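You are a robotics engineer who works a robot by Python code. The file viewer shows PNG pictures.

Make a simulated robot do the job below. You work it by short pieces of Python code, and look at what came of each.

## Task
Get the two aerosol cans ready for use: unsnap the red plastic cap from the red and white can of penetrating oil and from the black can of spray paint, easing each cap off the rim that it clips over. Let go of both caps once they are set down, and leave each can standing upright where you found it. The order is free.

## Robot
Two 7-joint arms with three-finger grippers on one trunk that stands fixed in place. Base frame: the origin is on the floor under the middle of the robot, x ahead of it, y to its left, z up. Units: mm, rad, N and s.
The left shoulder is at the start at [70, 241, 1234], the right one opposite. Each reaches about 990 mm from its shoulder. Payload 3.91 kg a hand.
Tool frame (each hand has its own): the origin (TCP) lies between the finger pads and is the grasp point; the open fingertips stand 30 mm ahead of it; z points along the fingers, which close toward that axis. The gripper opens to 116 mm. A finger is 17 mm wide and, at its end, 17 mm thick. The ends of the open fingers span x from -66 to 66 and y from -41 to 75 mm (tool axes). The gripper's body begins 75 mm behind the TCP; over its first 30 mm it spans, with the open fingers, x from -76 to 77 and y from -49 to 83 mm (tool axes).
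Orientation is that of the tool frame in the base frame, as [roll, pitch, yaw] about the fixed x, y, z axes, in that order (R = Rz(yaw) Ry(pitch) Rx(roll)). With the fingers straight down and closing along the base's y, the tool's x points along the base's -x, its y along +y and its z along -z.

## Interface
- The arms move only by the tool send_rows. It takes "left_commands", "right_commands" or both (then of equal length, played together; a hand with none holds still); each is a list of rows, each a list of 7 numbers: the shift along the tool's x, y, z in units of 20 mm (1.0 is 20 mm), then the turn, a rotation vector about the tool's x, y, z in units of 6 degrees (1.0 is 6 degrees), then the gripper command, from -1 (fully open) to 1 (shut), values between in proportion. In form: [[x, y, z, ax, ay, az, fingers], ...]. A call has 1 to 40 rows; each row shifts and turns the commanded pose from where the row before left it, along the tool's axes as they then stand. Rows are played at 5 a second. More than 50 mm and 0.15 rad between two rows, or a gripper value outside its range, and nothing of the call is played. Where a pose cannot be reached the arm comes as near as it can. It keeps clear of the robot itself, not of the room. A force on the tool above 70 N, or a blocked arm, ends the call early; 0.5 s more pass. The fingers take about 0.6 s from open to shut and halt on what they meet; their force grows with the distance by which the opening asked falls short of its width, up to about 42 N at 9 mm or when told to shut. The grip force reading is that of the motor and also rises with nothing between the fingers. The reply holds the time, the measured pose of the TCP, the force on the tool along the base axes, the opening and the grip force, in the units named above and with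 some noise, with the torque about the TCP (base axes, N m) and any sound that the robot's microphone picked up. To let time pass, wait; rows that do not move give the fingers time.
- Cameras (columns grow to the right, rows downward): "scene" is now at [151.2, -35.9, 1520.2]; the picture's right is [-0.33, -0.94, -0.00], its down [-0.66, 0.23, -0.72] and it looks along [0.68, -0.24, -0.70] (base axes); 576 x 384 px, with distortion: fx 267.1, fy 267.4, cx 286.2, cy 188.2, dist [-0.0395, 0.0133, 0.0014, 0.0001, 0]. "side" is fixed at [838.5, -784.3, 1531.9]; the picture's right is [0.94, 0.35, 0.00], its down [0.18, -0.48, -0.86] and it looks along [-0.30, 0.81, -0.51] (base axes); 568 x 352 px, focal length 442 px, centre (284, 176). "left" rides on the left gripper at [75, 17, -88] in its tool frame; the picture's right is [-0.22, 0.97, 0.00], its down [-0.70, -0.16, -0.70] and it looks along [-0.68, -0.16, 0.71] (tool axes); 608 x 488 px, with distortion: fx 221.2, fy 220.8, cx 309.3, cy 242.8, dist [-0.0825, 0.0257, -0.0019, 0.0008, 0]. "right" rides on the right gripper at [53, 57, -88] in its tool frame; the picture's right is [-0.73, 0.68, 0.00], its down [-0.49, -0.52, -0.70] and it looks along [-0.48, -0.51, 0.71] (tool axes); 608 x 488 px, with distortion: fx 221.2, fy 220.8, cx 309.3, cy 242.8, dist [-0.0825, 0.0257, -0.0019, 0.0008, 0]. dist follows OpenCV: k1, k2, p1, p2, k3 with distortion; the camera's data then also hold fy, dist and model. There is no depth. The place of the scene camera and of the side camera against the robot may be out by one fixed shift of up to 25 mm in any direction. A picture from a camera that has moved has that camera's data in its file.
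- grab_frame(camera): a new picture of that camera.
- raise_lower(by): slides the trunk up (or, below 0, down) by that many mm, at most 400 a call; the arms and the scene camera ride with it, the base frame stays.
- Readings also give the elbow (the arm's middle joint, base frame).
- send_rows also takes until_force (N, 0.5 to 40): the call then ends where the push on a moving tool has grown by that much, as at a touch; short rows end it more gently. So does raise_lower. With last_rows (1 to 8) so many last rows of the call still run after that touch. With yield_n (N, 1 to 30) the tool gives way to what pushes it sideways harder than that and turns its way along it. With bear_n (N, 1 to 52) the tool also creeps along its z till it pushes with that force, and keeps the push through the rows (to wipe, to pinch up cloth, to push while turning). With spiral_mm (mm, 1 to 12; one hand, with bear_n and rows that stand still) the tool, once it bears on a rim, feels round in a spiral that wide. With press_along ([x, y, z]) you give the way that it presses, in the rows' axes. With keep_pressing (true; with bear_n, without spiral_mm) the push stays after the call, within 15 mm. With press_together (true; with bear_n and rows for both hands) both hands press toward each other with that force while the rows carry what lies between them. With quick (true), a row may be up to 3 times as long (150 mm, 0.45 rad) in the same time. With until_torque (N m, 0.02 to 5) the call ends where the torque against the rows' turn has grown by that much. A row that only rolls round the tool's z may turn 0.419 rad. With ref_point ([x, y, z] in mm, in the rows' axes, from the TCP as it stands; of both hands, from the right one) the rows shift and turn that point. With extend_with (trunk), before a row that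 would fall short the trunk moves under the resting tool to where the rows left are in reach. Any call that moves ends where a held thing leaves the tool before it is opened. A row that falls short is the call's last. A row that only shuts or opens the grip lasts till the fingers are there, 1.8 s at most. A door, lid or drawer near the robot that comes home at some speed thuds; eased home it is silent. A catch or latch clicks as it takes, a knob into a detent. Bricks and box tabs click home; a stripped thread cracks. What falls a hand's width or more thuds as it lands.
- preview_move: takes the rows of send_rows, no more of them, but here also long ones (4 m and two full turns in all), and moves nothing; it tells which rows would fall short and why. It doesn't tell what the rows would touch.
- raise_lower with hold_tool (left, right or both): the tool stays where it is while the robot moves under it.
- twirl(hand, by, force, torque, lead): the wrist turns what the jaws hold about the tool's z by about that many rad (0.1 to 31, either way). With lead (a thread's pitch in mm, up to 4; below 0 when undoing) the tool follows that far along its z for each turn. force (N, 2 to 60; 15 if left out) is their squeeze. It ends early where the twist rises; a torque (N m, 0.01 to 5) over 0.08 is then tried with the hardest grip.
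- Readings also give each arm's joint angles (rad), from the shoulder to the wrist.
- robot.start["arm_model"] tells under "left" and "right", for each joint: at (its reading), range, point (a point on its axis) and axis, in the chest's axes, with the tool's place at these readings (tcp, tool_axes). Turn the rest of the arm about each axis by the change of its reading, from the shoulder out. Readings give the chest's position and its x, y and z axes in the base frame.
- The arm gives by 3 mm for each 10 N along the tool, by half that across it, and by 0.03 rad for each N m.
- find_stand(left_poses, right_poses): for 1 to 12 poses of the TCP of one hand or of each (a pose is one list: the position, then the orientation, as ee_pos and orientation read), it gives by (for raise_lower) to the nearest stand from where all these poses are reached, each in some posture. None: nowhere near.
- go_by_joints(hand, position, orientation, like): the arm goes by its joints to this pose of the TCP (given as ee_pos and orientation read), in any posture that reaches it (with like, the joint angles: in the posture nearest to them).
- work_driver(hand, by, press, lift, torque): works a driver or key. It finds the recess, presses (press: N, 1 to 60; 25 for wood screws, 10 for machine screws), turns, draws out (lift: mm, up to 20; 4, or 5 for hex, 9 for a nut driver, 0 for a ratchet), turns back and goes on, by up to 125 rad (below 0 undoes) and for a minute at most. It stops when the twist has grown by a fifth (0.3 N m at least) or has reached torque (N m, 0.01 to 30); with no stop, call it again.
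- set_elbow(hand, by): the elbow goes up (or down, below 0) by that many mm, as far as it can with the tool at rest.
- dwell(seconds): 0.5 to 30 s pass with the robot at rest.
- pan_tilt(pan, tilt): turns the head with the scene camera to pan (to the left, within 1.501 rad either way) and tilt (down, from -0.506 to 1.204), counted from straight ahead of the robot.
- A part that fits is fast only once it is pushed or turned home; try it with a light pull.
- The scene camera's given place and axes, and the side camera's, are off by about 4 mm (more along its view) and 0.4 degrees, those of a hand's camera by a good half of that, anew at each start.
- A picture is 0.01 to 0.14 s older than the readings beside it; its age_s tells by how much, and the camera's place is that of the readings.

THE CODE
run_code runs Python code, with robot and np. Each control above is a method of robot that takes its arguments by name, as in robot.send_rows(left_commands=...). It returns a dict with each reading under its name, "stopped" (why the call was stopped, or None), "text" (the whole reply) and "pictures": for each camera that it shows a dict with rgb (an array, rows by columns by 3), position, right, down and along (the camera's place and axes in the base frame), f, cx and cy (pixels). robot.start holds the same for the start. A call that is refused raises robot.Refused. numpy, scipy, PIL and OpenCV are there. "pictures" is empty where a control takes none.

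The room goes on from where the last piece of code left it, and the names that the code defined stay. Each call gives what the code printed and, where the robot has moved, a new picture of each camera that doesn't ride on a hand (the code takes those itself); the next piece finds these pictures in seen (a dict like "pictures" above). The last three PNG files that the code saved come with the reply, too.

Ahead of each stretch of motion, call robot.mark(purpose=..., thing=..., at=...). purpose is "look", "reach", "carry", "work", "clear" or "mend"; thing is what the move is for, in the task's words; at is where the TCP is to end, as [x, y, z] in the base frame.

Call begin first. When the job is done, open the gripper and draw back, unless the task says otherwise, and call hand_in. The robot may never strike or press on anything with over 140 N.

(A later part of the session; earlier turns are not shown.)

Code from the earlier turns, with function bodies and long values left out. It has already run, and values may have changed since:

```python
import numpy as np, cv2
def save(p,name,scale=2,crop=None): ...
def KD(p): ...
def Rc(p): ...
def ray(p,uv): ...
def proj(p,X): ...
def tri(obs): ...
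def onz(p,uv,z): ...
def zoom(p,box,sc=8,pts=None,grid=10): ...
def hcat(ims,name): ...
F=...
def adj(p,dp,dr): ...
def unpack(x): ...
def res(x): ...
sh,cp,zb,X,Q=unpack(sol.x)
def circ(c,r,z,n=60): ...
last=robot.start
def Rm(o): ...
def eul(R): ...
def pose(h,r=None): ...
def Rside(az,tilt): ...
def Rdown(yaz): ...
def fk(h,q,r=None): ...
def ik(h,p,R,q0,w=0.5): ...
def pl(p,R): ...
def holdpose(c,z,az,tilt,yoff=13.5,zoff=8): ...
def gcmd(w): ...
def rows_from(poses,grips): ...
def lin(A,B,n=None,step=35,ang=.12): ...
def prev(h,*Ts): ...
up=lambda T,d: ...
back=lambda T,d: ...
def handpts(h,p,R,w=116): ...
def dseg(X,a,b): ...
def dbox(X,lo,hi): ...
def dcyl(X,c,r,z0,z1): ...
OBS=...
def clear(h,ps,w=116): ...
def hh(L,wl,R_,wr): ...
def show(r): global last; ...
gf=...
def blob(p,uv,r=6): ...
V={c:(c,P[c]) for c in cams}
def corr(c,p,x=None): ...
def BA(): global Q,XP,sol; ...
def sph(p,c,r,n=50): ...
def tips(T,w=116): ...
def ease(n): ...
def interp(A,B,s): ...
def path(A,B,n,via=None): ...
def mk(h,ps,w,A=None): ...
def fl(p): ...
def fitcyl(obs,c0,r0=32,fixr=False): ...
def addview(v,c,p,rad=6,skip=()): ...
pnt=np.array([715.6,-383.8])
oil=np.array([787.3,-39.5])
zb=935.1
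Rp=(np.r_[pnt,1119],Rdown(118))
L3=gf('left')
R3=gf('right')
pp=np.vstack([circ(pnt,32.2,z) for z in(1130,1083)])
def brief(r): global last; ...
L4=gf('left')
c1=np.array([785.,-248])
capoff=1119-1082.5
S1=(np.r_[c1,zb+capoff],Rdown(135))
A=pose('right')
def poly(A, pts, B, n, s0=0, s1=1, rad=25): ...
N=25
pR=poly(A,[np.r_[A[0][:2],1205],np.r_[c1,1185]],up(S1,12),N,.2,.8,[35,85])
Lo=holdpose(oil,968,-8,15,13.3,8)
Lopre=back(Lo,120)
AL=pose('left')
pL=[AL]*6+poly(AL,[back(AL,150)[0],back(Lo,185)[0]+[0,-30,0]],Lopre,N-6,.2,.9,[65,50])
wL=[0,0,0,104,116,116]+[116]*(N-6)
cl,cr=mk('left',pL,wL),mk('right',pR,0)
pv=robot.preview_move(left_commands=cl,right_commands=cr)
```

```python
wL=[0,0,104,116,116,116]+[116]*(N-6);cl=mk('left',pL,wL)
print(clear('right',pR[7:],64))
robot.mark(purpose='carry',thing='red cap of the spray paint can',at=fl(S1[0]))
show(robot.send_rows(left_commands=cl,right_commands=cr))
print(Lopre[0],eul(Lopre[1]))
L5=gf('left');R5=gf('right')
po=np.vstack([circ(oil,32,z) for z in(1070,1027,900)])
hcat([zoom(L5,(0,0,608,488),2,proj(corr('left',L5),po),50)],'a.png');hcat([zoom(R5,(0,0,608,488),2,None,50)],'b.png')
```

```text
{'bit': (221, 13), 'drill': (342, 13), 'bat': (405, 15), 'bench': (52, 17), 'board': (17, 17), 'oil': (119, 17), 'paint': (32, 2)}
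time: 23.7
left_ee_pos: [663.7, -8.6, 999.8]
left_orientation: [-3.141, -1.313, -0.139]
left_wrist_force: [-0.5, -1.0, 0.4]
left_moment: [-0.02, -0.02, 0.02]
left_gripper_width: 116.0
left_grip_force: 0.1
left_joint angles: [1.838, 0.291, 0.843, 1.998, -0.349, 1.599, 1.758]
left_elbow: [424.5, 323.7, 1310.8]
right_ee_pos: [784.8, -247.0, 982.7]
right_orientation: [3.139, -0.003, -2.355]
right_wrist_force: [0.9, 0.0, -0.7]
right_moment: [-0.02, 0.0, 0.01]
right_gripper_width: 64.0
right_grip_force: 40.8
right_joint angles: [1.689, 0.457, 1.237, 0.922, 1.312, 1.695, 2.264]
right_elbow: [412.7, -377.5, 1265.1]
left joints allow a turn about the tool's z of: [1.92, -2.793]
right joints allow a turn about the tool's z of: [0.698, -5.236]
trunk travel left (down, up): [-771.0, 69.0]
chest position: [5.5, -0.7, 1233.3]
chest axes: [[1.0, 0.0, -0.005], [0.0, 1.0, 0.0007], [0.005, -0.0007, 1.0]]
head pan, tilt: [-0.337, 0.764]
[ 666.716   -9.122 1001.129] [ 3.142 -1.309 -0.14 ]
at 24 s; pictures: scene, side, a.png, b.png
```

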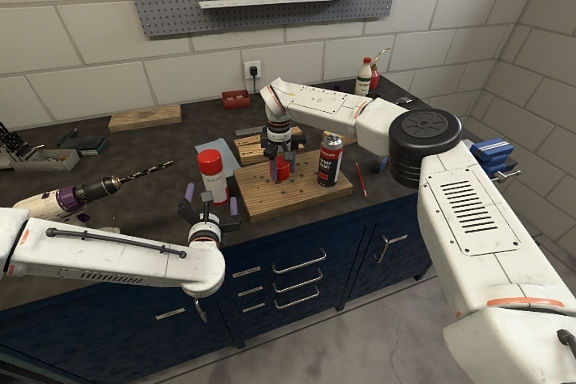

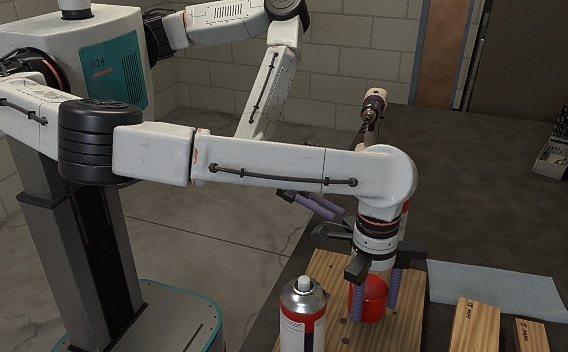

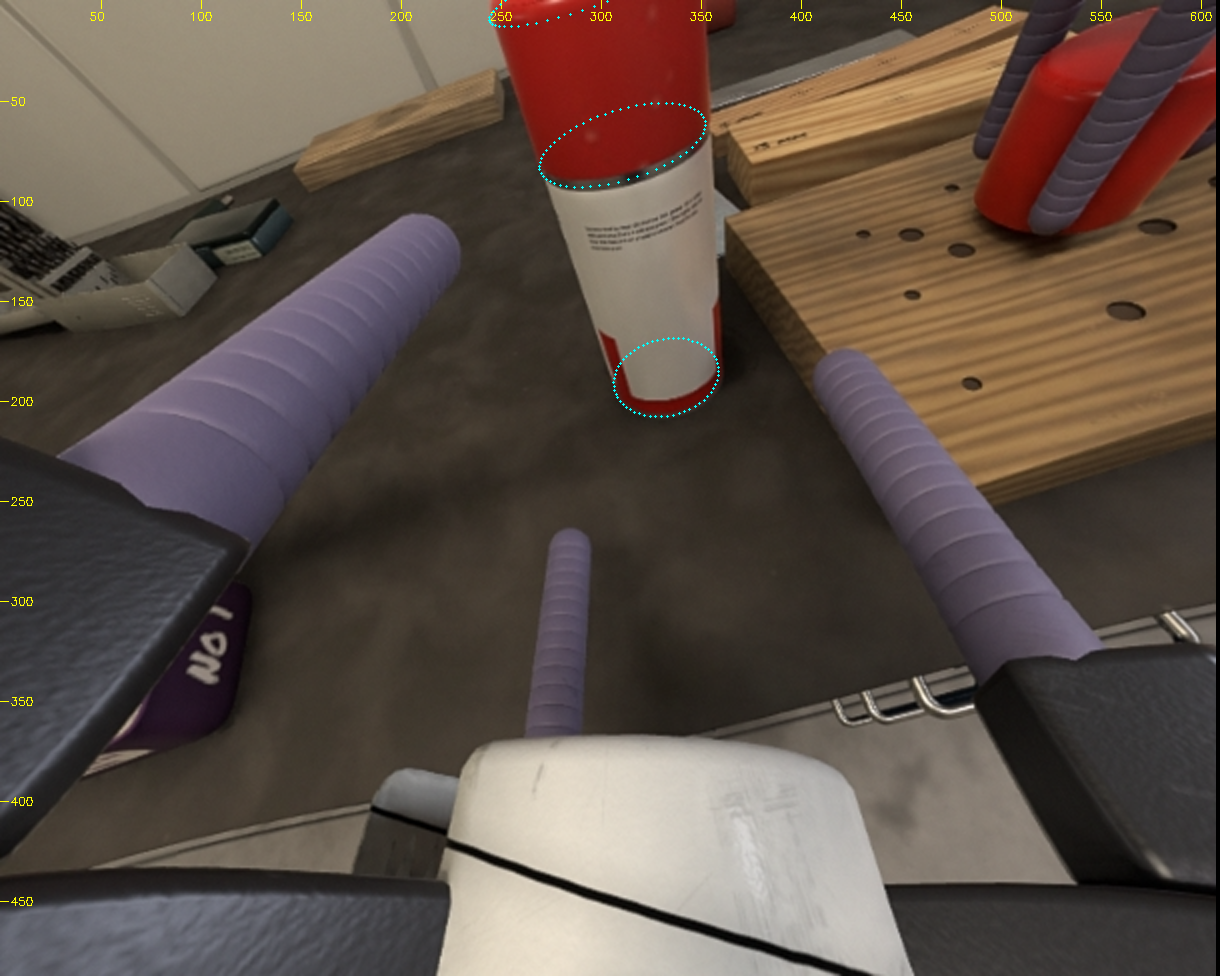

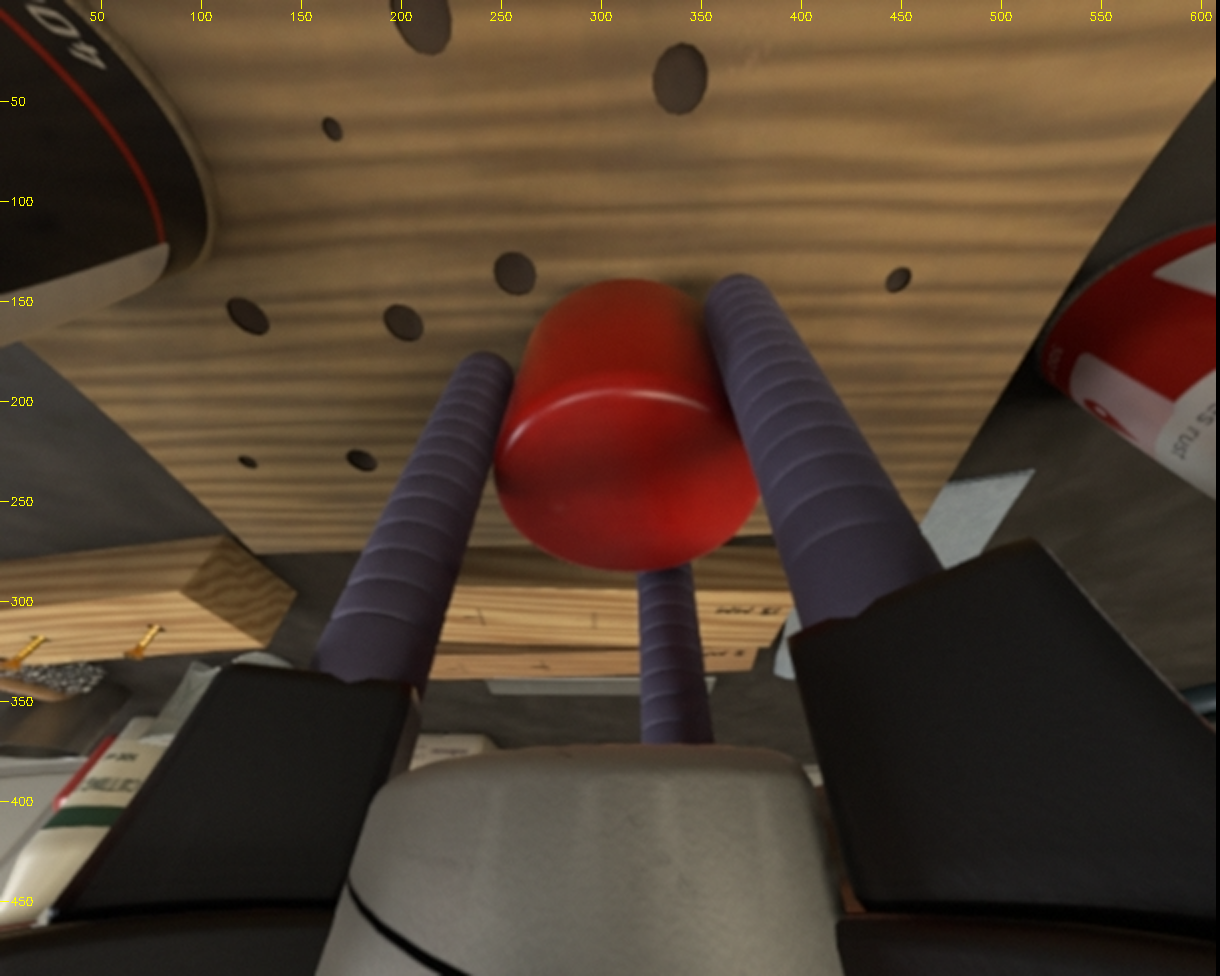

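```python
brief(robot.send_rows(right_commands=[[0,0,d/20,0,0,0,1] for d in(3,3,2,1.5,1.5,1.5,1.5,1.5)],until_force=3.5))
addview('L5','left',L5,8,('h7','h8','h9','h10'))
V['R5']=('right',R5)
for n,uv in dict(h2=(898,279),h7=(680,79),h8=(515,273),h9=(404,322)).items():
    F[n]['R5']=(uv[0]/2-.25,uv[1]/2-.25)
BA()
ob=[(Q['L5'],uv) for uv in[(250,24),(266,73),(353.5,10),(355,55)]]
po=np.vstack([circ(XP['oil'],32,z) for z in(1069,1026,900)])
hcat([zoom(Q['L5'],(230,0,380,220),5,proj(Q['L5'],po)),zoom(Q['R5'],(500,90,608,270),5,proj(Q['R5'],po[120:]))],'a.png')
```

```text
time: 25.7 | left_ee_pos: [663.7, -8.6, 999.6] | left_orientation: [-3.141, -1.309, -0.141] | left_wrist_force: [-0.1, -0.4, -0.3] | left_moment: [-0.05, 0.01, -0.03] | left_gripper_width: 116.0 | left_grip_force: 0.1 | right_ee_pos: [784.1, -247.3, 971.2] | right_orientation: [3.14, -0.003, -2.355] | right_wrist_force: [0.8, -0.4, 0.9] | right_moment: [-0.02, -0.02, 0.03] | right_gripper_width: 64.0 | right_grip_force: 41.2 | chest position: [5.4, -0.6, 1233.2] | stopped in row 7 (right hand): the force on the tool changed by as much as was asked; the commanded pose now lies on the row's line, as far along as the tool got
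h1 [4.3 0.2]; h2 [ 3.1 -0.2]; h3 [ 3.3 -0.4]; h4 [ 2.7 -0.6]; h5 [ 2.4 -0.5]; h6 [ 3.2 -0.7]; 
21.04201148426844 [ 3.255 -9.938 -3.701] 935.6914227359431
[[ 0.89  -0.689 -2.725  0.003  0.002  0.001]
 [ 0.687  0.898  2.658 -0.002 -0.003 -0.002]
 [-0.085 -0.994 -2.212  0.    -0.001  0.002]
 [-0.901  0.515  2.623 -0.003 -0.002 -0.   ]]
oil [ 786.6  -39.7 1072.5]
paint [ 715.1 -381.8 1133. ]
cloth1 [871.  -24.4 900.3]
cloth2 [1110.8    6.6  901.4]
bit [ 700.6   42.6 1135.2]
hcFL [ 654.9 -113.5  935.7]
at 26 s; pictures: scene, side, a.png
```

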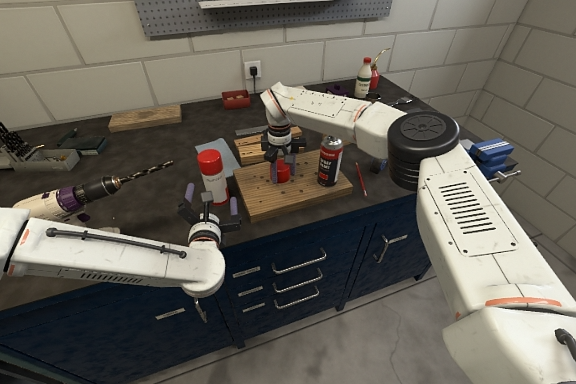

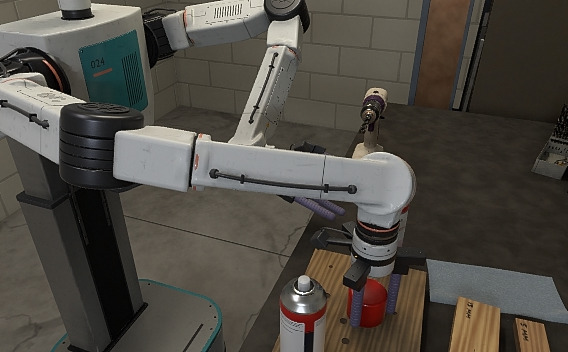

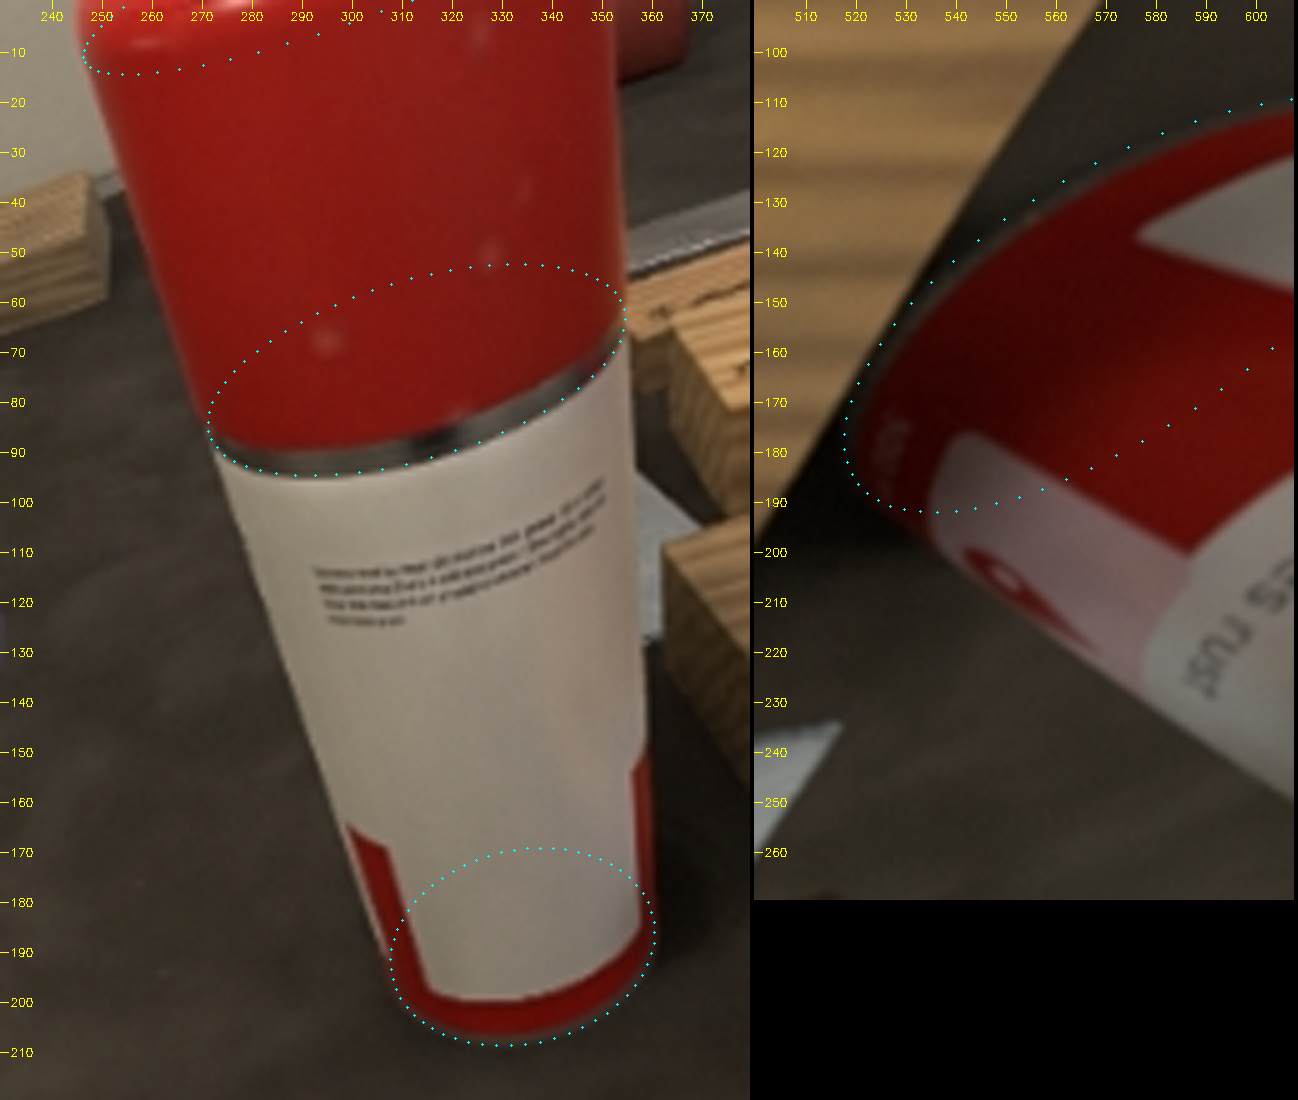

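```python
oil=np.array([786.8,-40.])
Lo=holdpose(oil,971.5,-8,15,13.3,9);Ro=(np.r_[oil,1066],Rdown(147))
AL=(pose('left')[0],Rside(-8.03,14.9));A=(pose('right')[0],Rdown(135))
N=17
pR=poly(A,[np.r_[A[0][:2],1135]],up(Ro,60),N,.3,.9,[90])
pL=[AL]*3+path(AL,Lo,N-3)
wL=[116]*3+[110]*(N-3)
cl,cr=mk('left',pL,wL,AL),mk('right',pR,84,A)
print(clear('left',pL,wL),clear('right',pR,84),[hh(a,w,b,84) for a,b,w in zip(pL,pR,wL)])
print([hh(Lo,92,up(Ro,d),84) for d in range(0,61,10)],clear('right',[Ro],84))
print(np.array([np.r_[a[0],b[0]] for a,b in zip(pL,pR)]).round())
pv=robot.preview_move(left_commands=cl+[[0]*6+[0]]*2,right_commands=cr+[[0,0,1.5,0,0,0,0]]*2);print(pv['text'])
```

```text
{'bit': (53, 13), 'drill': (124, 11), 'bat': (173, 4), 'bench': (5, 16), 'board': (26, 16), 'oil': (4, 12), 'paint': (256, 16)} {'bit': (58, 16), 'drill': (171, 16), 'bat': (229, 16), 'bench': (44, 0), 'board': (9, 0), 'oil': (25, 14), 'paint': (34, 2)} [135.0, 135.0, 135.0, 137.2, 138.6, 139.7, 139.8, 136.9, 130.5, 120.4, 95.5, 71.5, 49.2, 30.6, 21.4, 20.3, 20.7]
[4.4, 10.7, 14.4, 14.5, 14.6, 16.7, 20.7] {'bit': (42, 0), 'drill': (154, 0), 'bat': (221, 0), 'bench': (134, 0), 'board': (100, 0), 'oil': (9, 0), 'paint': (234, 0)}
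[[ 664.   -9. 1000.  784. -247.  976.]
 [ 664.   -9. 1000.  784. -247.  989.]
 [ 664.   -9. 1000.  784. -247. 1009.]
 [ 666.   -9.  999.  784. -247. 1033.]
 [ 671.  -10.  998.  784. -247. 1057.]
 [ 680.  -11.  996.  784. -243. 1080.]
 [ 691.  -13.  994.  784. -233. 1102.]
 [ 701.  -14.  991.  785. -216. 1118.]
 [ 712.  -16.  989.  785. -194. 1128.]
 [ 722.  -17.  987.  785. -171. 1131.]
 [ 733.  -19.  984.  785. -147. 1131.]
 [ 743.  -20.  982.  786. -123. 1130.]
 [ 754.  -22.  980.  786.  -99. 1129.]
 [ 764.  -23.  977.  786.  -76. 1128.]
 [ 773.  -25.  975.  787.  -56. 1127.]
 [ 778.  -25.  974.  787.  -44. 1126.]
 [ 780.  -26.  974.  787.  -40. 1126.]]
every row is in reach
at 26 s; pictures: scene, side
```

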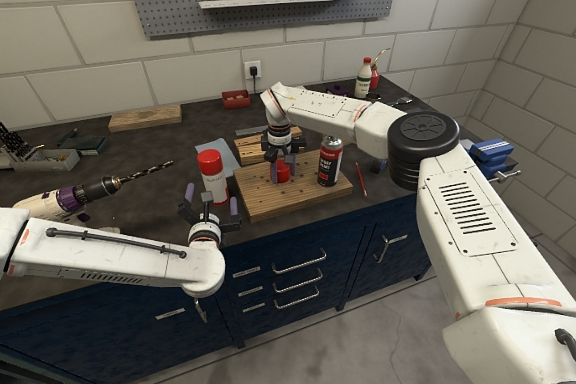

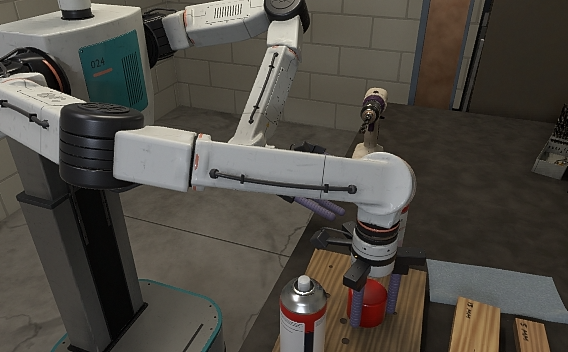

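```python
robot.mark(purpose='clear',thing='red cap of the spray paint can',at=fl(A[0]))
brief(robot.send_rows(right_commands=[[0]*6+[gcmd(84)]]))
if last['right_gripper_width']>80:
    robot.mark(purpose='reach',thing='red and white can of penetrating oil',at=fl(Lo[0]))
    show(robot.send_rows(left_commands=cl,right_commands=cr))
    print(Lo[0],eul(Lo[1]))
L6=gf('left');R6=gf('right')
po=np.vstack([circ(oil,32,z) for z in(1069,1029,900.5)])
hcat([zoom(L6,(0,0,608,488),2,proj(corr('left',L6),po[60:]),50)],'a.png');hcat([zoom(R6,(0,0,608,488),2,proj(corr('right',R6),po),50)],'b.png')
```

```text
time: 26.5 | left_ee_pos: [663.6, -8.7, 999.7] | left_orientation: [-3.141, -1.309, -0.141] | left_wrist_force: [-0.1, -0.4, 0.6] | left_mean force: [0.02, 0.19, -0.13] | left_moment: [-0.02, -0.03, -0.02] | left_gripper_width: 116.0 | left_grip_force: 0.0 | right_ee_pos: [784.5, -247.7, 971.2] | right_orientation: [3.139, -0.003, -2.355] | right_wrist_force: [1.0, 0.5, 0.2] | right_mean force: [0.26, 0.26, 0.27] | right_moment: [0.0, 0.04, -0.05] | right_gripper_width: 83.8 | right_grip_force: 0.1 | chest position: [5.5, -0.7, 1233.3]
time: 30.4
left_ee_pos: [779.9, -23.4, 975.1]
left_orientation: [3.141, -1.309, -0.139]
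left_wrist_force: [0.4, 0.3, -0.3]
left_moment: [0.01, 0.01, -0.03]
left_gripper_width: 110.0
left_grip_force: 0.1
left_joint angles: [1.693, 0.234, 0.918, 1.593, -0.257, 1.265, 1.794]
left_elbow: [435.8, 301.2, 1259.4]
right_ee_pos: [787.9, -39.8, 1124.9]
right_orientation: [3.141, 0.001, -2.141]
right_wrist_force: [0.0, 0.7, 0.8]
right_moment: [-0.01, -0.01, 0.03]
right_gripper_width: 83.8
right_grip_force: 0.0
right_joint angles: [1.838, 0.0, 1.232, 0.56, 1.346, 1.979, 2.016]
right_elbow: [427.1, -213.3, 1321.5]
left joints allow a turn about the tool's z of: [2.094, -2.618]
right joints allow a turn about the tool's z of: [1.047, -4.887]
trunk travel left (down, up): [-771.0, 69.0]
chest position: [5.9, 1.4, 1234.1]
chest axes: [[1.0, 0.0, -0.0053], [0.0, 1.0, 0.0], [0.0053, 0.0, 1.0]]
head pan, tilt: [-0.337, 0.764]
[780.042 -25.62  973.829] [ 3.142 -1.309 -0.14 ]
at 30 s; pictures: scene, side, a.png, b.png
```

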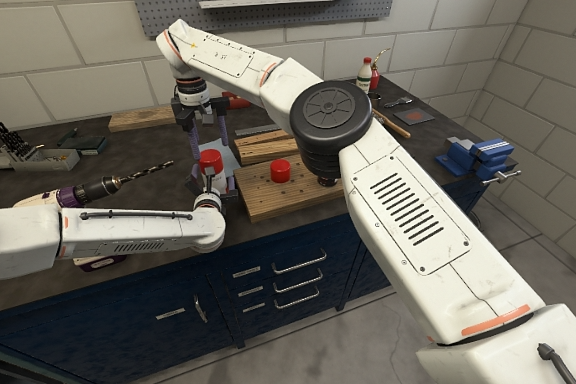

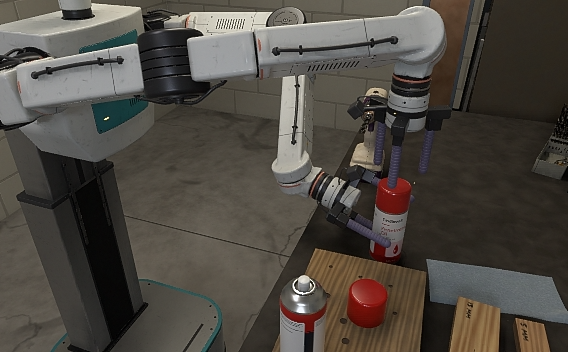

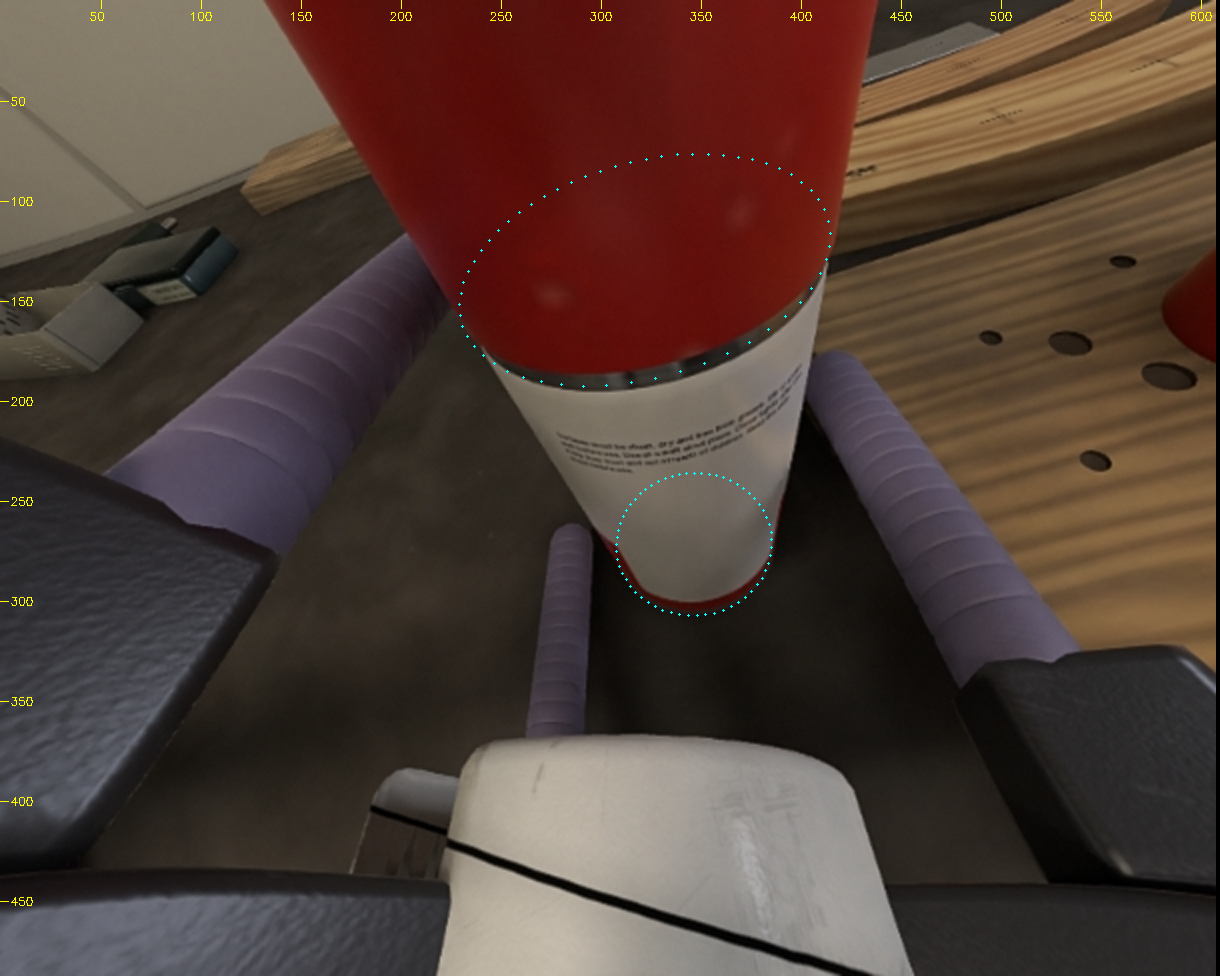

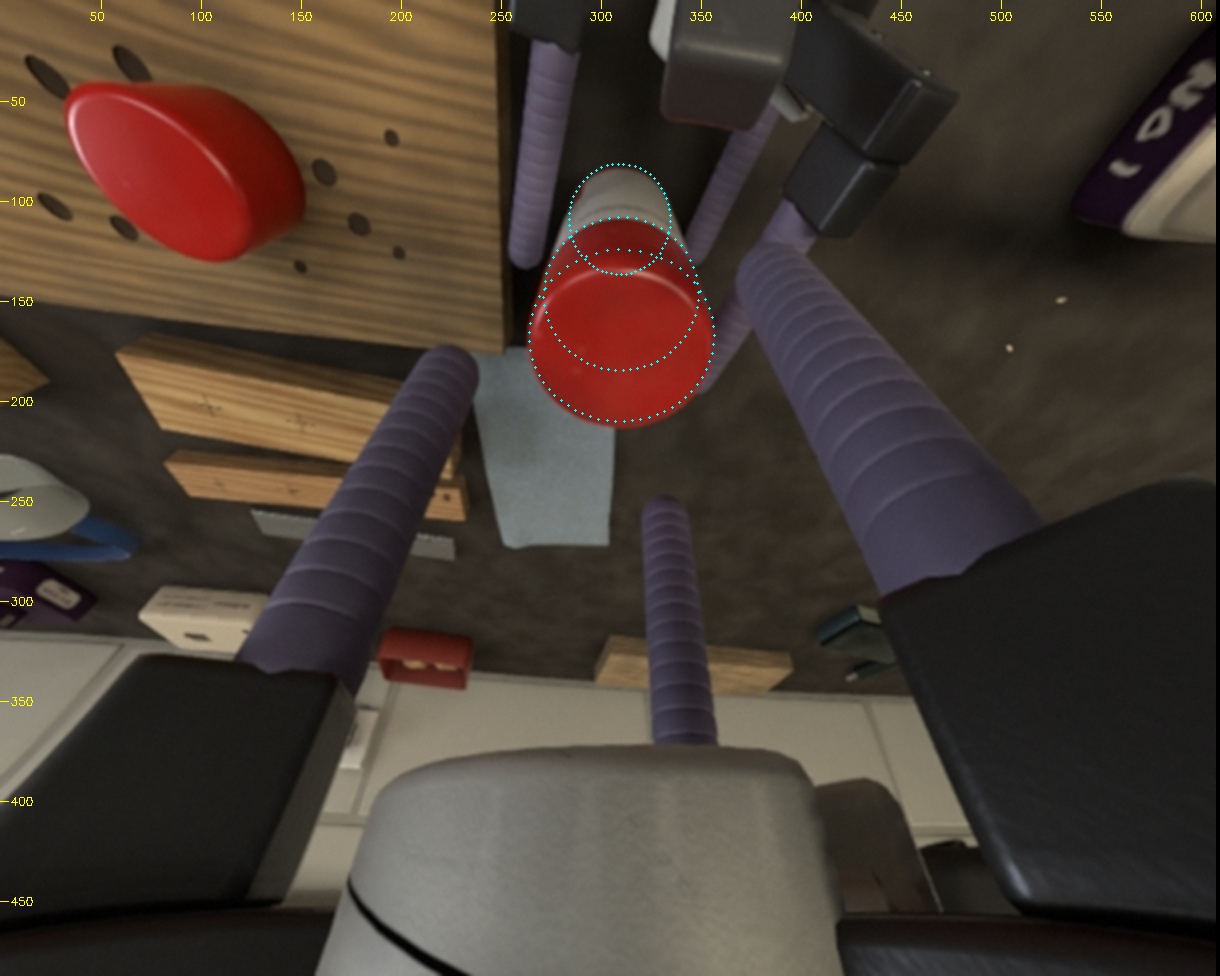

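```python
q6=corr('left',L6);q3=corr('left',L3)
c,e=fitcyl([(q6,uv) for uv in[(132,1),(186,86),(438,2),(422,100)]],oil,32.3,True);T=pose('left');o6=T[1].T@(np.r_[c[:2],972]-T[0]);print(c,e,o6)
c3,e=fitcyl([(q3,uv) for uv in[(140,1),(179,69),(418,2),(412,60)]],pnt,32.3,True);o3=Rm([-3.138,-1.394,-.617]).T@(np.r_[c3[:2],1015]-[716.9,-369.7,1016.5]);print(o3)
dy=float(np.clip(o6[1]-o3[1],0,2.5));print(dy)
AL=(T[0],Rside(-8,15));pL=path(AL,(AL[0]+AL[1][:,1]*dy+[0,0,-1.5],AL[1]),2);pL+=[pL[-1]]*7
A=(pose('right')[0],Rdown(147));Ro=(np.array([788.3,-39.9,1067]),Rdown(147))
pR=path(A,Ro,9)
robot.mark(purpose='reach',thing='red cap of the penetrating oil can',at=fl(Ro[0]))
brief(robot.send_rows(left_commands=mk('left',pL,[110,103,97,92,88,84,80,0,0],AL),right_commands=mk('right',pR,84,A)))
L7=gf('left');R7=gf('right')
po=np.vstack([circ(pose('right')[0],32,z) for z in(1070,1031)])
hcat([zoom(L7,(0,0,608,488),2,proj(corr('left',L7),po[60:]),50)],'a.png');hcat([zoom(R7,(0,0,608,488),2,proj(corr('right',R7),po),50)],'b.png')
```

```text
[787.962 -40.989  32.3  ] [ 0.  -0.  -0.4  0.4  0. ] [-0.297 16.296 10.878]
[ 0.073 11.957  8.895]
2.5
time: 33.0 | left_ee_pos: [780.5, -25.8, 973.6] | left_orientation: [3.141, -1.305, -0.135] | left_wrist_force: [1.2, 1.7, 1.7] | left_moment: [0.03, 0.0, 0.0] | left_gripper_width: 92.0 | left_grip_force: 40.7 | right_ee_pos: [788.2, -40.7, 1066.9] | right_orientation: [3.141, 0.001, -2.141] | right_wrist_force: [-0.2, -0.2, -0.1] | right_moment: [0.01, -0.02, -0.01] | right_gripper_width: 83.8 | right_grip_force: 0.1 | chest position: [6.0, 1.6, 1234.1]
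at 33 s; pictures: scene, side, a.png, b.png
```

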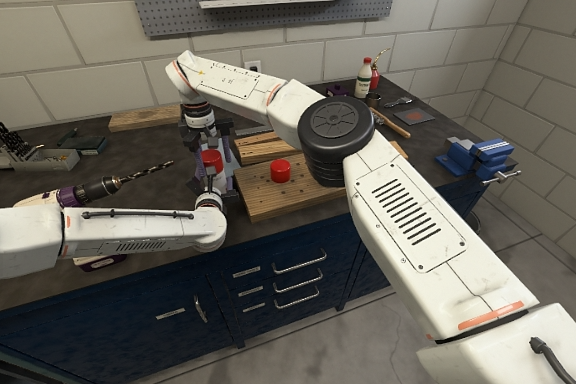

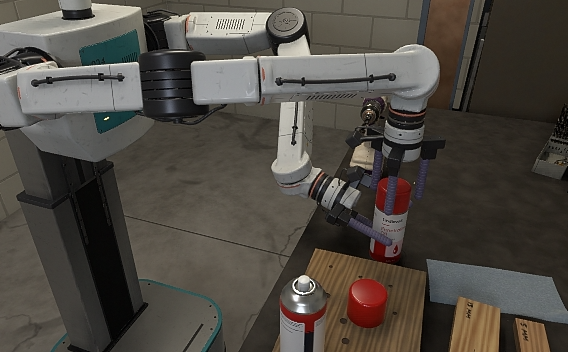

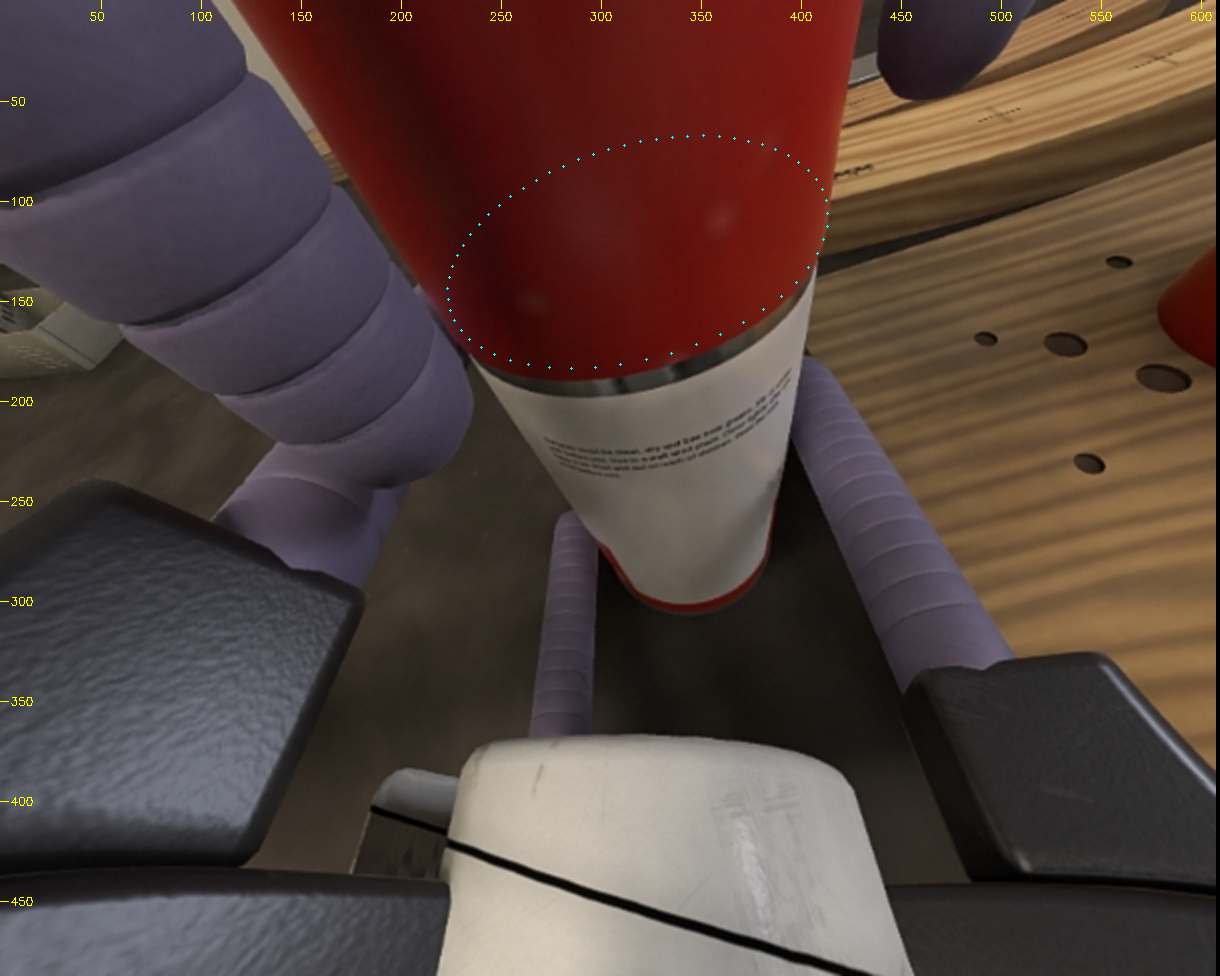

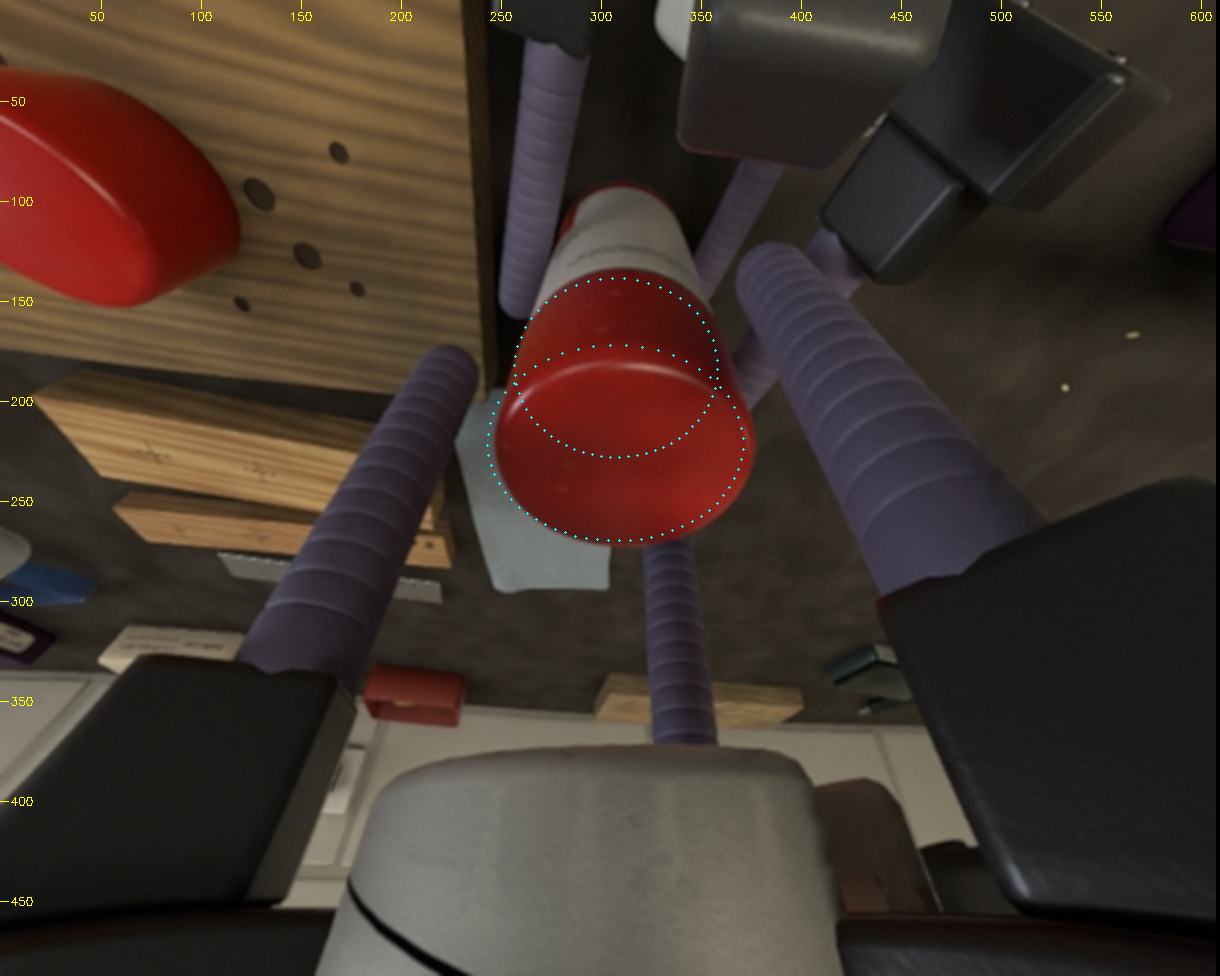

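```python
brief(robot.send_rows(right_commands=[[0]*6+[gcmd(w)] for w in(74,67,62,57,0,0)]))
zg=last['right_ee_pos'][2]
if last['stopped'] is None and 55<last['right_gripper_width']<72:
    robot.mark(purpose='work',thing='red cap of the penetrating oil can',at=fl(up(Ro,9)[0]))
    brief(robot.send_rows(right_commands=[[0,0,-1.5/20,0,0,0,1]]*6))
L8=gf('left');hcat([zoom(L8,(0,0,608,488),2,None,50)],'a.png')
```

```text
time: 35.2 | left_ee_pos: [780.6, -25.6, 973.7] | left_orientation: [3.131, -1.304, -0.131] | left_wrist_force: [0.8, 2.0, 1.1] | left_mean force: [0.86, 2.08, 1.17] | left_moment: [-0.03, 0.08, -0.08] | left_gripper_width: 92.0 | left_grip_force: 40.3 | right_ee_pos: [787.7, -40.9, 1067.3] | right_orientation: [3.137, -0.001, -2.14] | right_wrist_force: [-1.4, -2.3, 0.5] | right_mean force: [-1.05, -1.24, 0.0] | right_moment: [-0.03, -0.01, 0.12] | right_gripper_width: 64.2 | right_grip_force: 34.5 | chest position: [5.8, 1.5, 1234.1]
time: 36.6 | left_ee_pos: [780.3, -26.1, 973.6] | left_orientation: [3.138, -1.305, -0.133] | left_wrist_force: [0.7, -0.3, 1.0] | left_moment: [-0.01, 0.06, 0.05] | left_gripper_width: 92.0 | left_grip_force: 40.9 | right_ee_pos: [788.8, -42.7, 1076.8] | right_orientation: [3.137, -0.001, -2.147] | right_wrist_force: [0.5, -1.2, -0.2] | right_moment: [-0.04, -0.03, -0.02] | right_gripper_width: 64.2 | right_grip_force: 33.9 | chest position: [6.0, 1.3, 1234.1] | heard: pop
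at 37 s; pictures: scene, side, a.png
```

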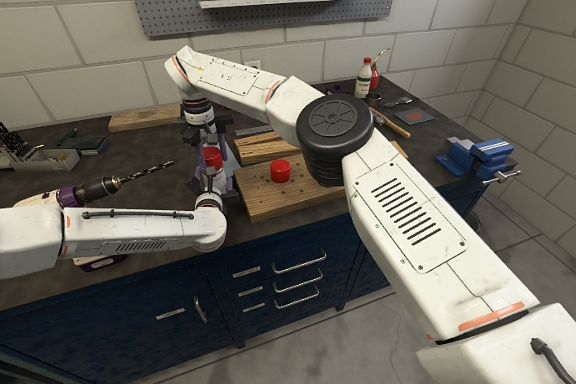

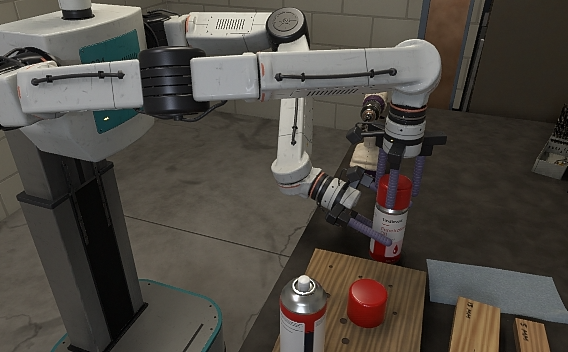

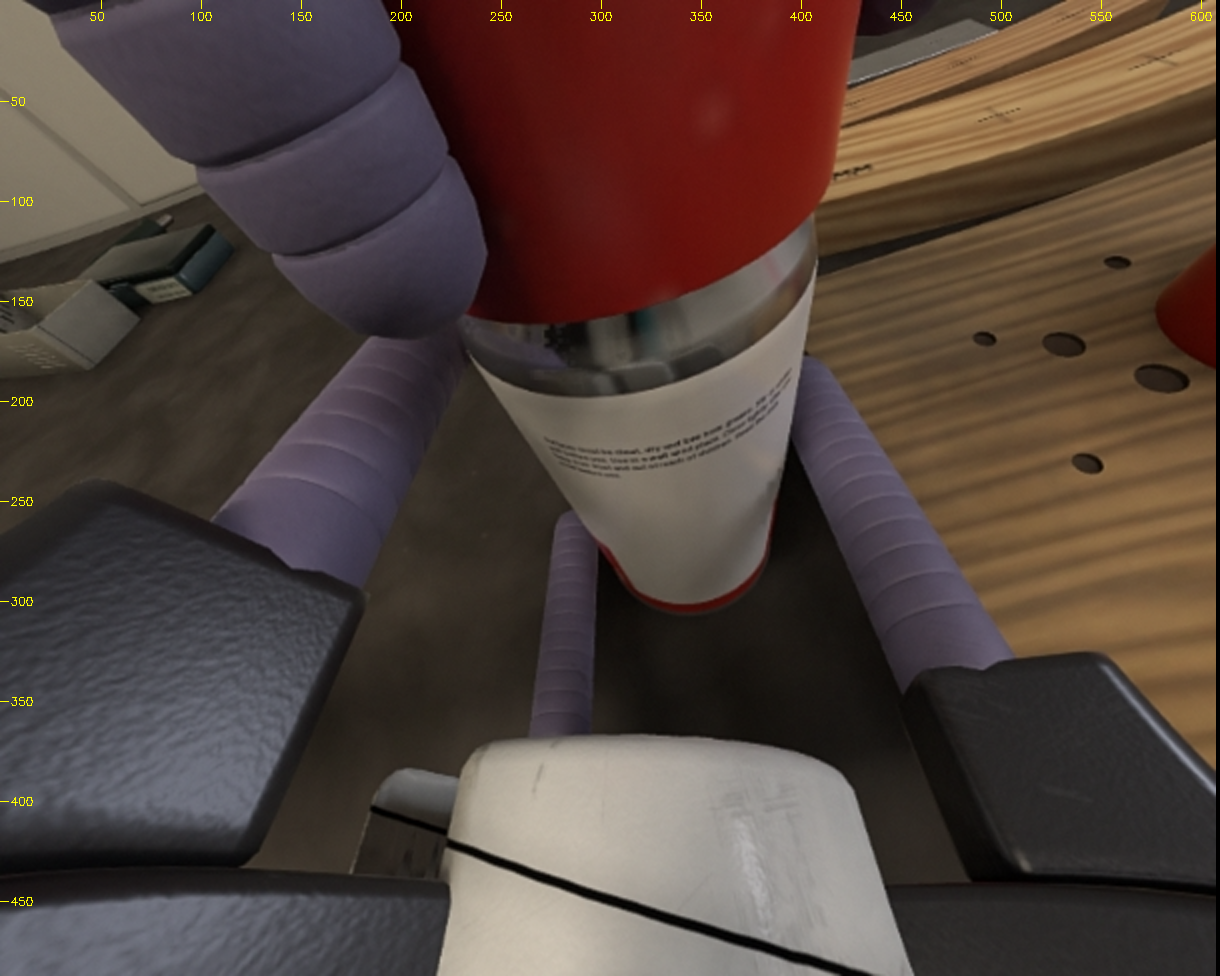

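```python
OBS['cap1']=lambda X:dcyl(X,np.array([784.5,-247.5]),32.5,935,987)
c2=np.array([714.,-172]);S2=(np.r_[c2,935+37],Rdown(132))
A=(pose('right')[0],Rdown(147));N=19
pR=poly(A,[np.array([788.3,-41.5,1143]),np.r_[c2,1128]],up(S2,11),N,.25,.8,[22,65])
AL=(pose('left')[0],Rside(-8,15));Lend=up(back(AL,175),12)
pL=[AL]*5+path(AL,Lend,11);pL+=[pL[-1]]*(N-len(pL))
wL=[0,102,110,110,110]+[110]*6+[116]*(N-11)
cl,cr=mk('left',pL,wL,AL),mk('right',pR,0,A)
h=[hh(a,max(w,92),b,64) for a,b,w in zip(pL,pR,wL)];ccl=clear('left',pL[4:],wL[4:]);ccr=clear('right',pR[5:],64)
print(ccl,ccr,h);print(np.array([np.r_[a[0],b[0]] for a,b in zip(pL,pR)]).round())
pv=robot.preview_move(left_commands=cl,right_commands=cr);print(pv['text'])
if 'every row' in pv['text'] and min(h)>12 and min(v[0] for v in ccr.values())>12 and min(v[0] for v in ccl.values())>=3:
    robot.mark(purpose='carry',thing='red cap of the penetrating oil can',at=fl(S2[0]))
    brief(robot.send_rows(left_commands=cl,right_commands=cr))
    L9=gf('left');R9=gf('right');hcat([zoom(L9,(0,0,608,488),1,None,50),zoom(R9,(0,0,608,488),1,None,50)],'a.png')
```

```text
{'bit': (52, 3), 'drill': (123, 4), 'bat': (174, 4), 'bench': (5, 0), 'board': (25, 0), 'oil': (4, 2), 'paint': (256, 0), 'cap1': (114, 0)} {'bit': (88, 0), 'drill': (207, 0), 'bat': (268, 0), 'bench': (52, 13), 'board': (16, 13), 'oil': (34, 1), 'paint': (96, 13), 'cap1': (48, 13)} [20.5, 20.7, 21.4, 27.5, 26.2, 22.9, 29.0, 44.0, 63.8, 85.1, 84.9, 72.6, 65.3, 67.3, 73.8, 76.4, 76.4, 68.9, 66.4]
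[[ 780.  -26.  974.  789.  -43. 1081.]
 [ 780.  -26.  974.  789.  -42. 1092.]
 [ 780.  -26.  974.  789.  -42. 1110.]
 [ 780.  -26.  974.  788.  -43. 1130.]
 [ 780.  -26.  974.  780.  -56. 1141.]
 [ 776.  -26.  975.  770.  -74. 1139.]
 [ 765.  -24.  979.  760.  -92. 1137.]
 [ 747.  -21.  985.  749. -110. 1135.]
 [ 727.  -19.  992.  739. -127. 1132.]
 [ 706.  -16.  999.  730. -144. 1125.]
 [ 685.  -13. 1006.  722. -158. 1113.]
 [ 665.  -10. 1013.  717. -167. 1095.]
 [ 644.   -7. 1020.  714. -171. 1075.]
 [ 627.   -5. 1026.  714. -172. 1055.]
 [ 616.   -3. 1030.  714. -172. 1034.]
 [ 613.   -3. 1031.  714. -172. 1014.]
 [ 613.   -3. 1031.  714. -172.  997.]
 [ 613.   -3. 1031.  714. -172.  986.]
 [ 613.   -3. 1031.  714. -172.  983.]]
every row is in reach
time: 41.6 | left_ee_pos: [612.3, -3.2, 1029.9] | left_orientation: [3.134, -1.306, -0.127] | left_wrist_force: [-0.7, -0.1, -0.5] | left_moment: [-0.01, -0.03, 0.03] | left_gripper_width: 116.3 | left_grip_force: 0.1 | right_ee_pos: [712.3, -168.2, 983.8] | right_orientation: [3.14, -0.004, -2.406] | right_wrist_force: [0.5, -0.6, -0.9] | right_moment: [0.05, 0.0, -0.03] | right_gripper_width: 64.2 | right_grip_force: 34.3 | chest position: [5.7, -0.6, 1233.8]
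at 42 s; pictures: scene, side, a.png
```

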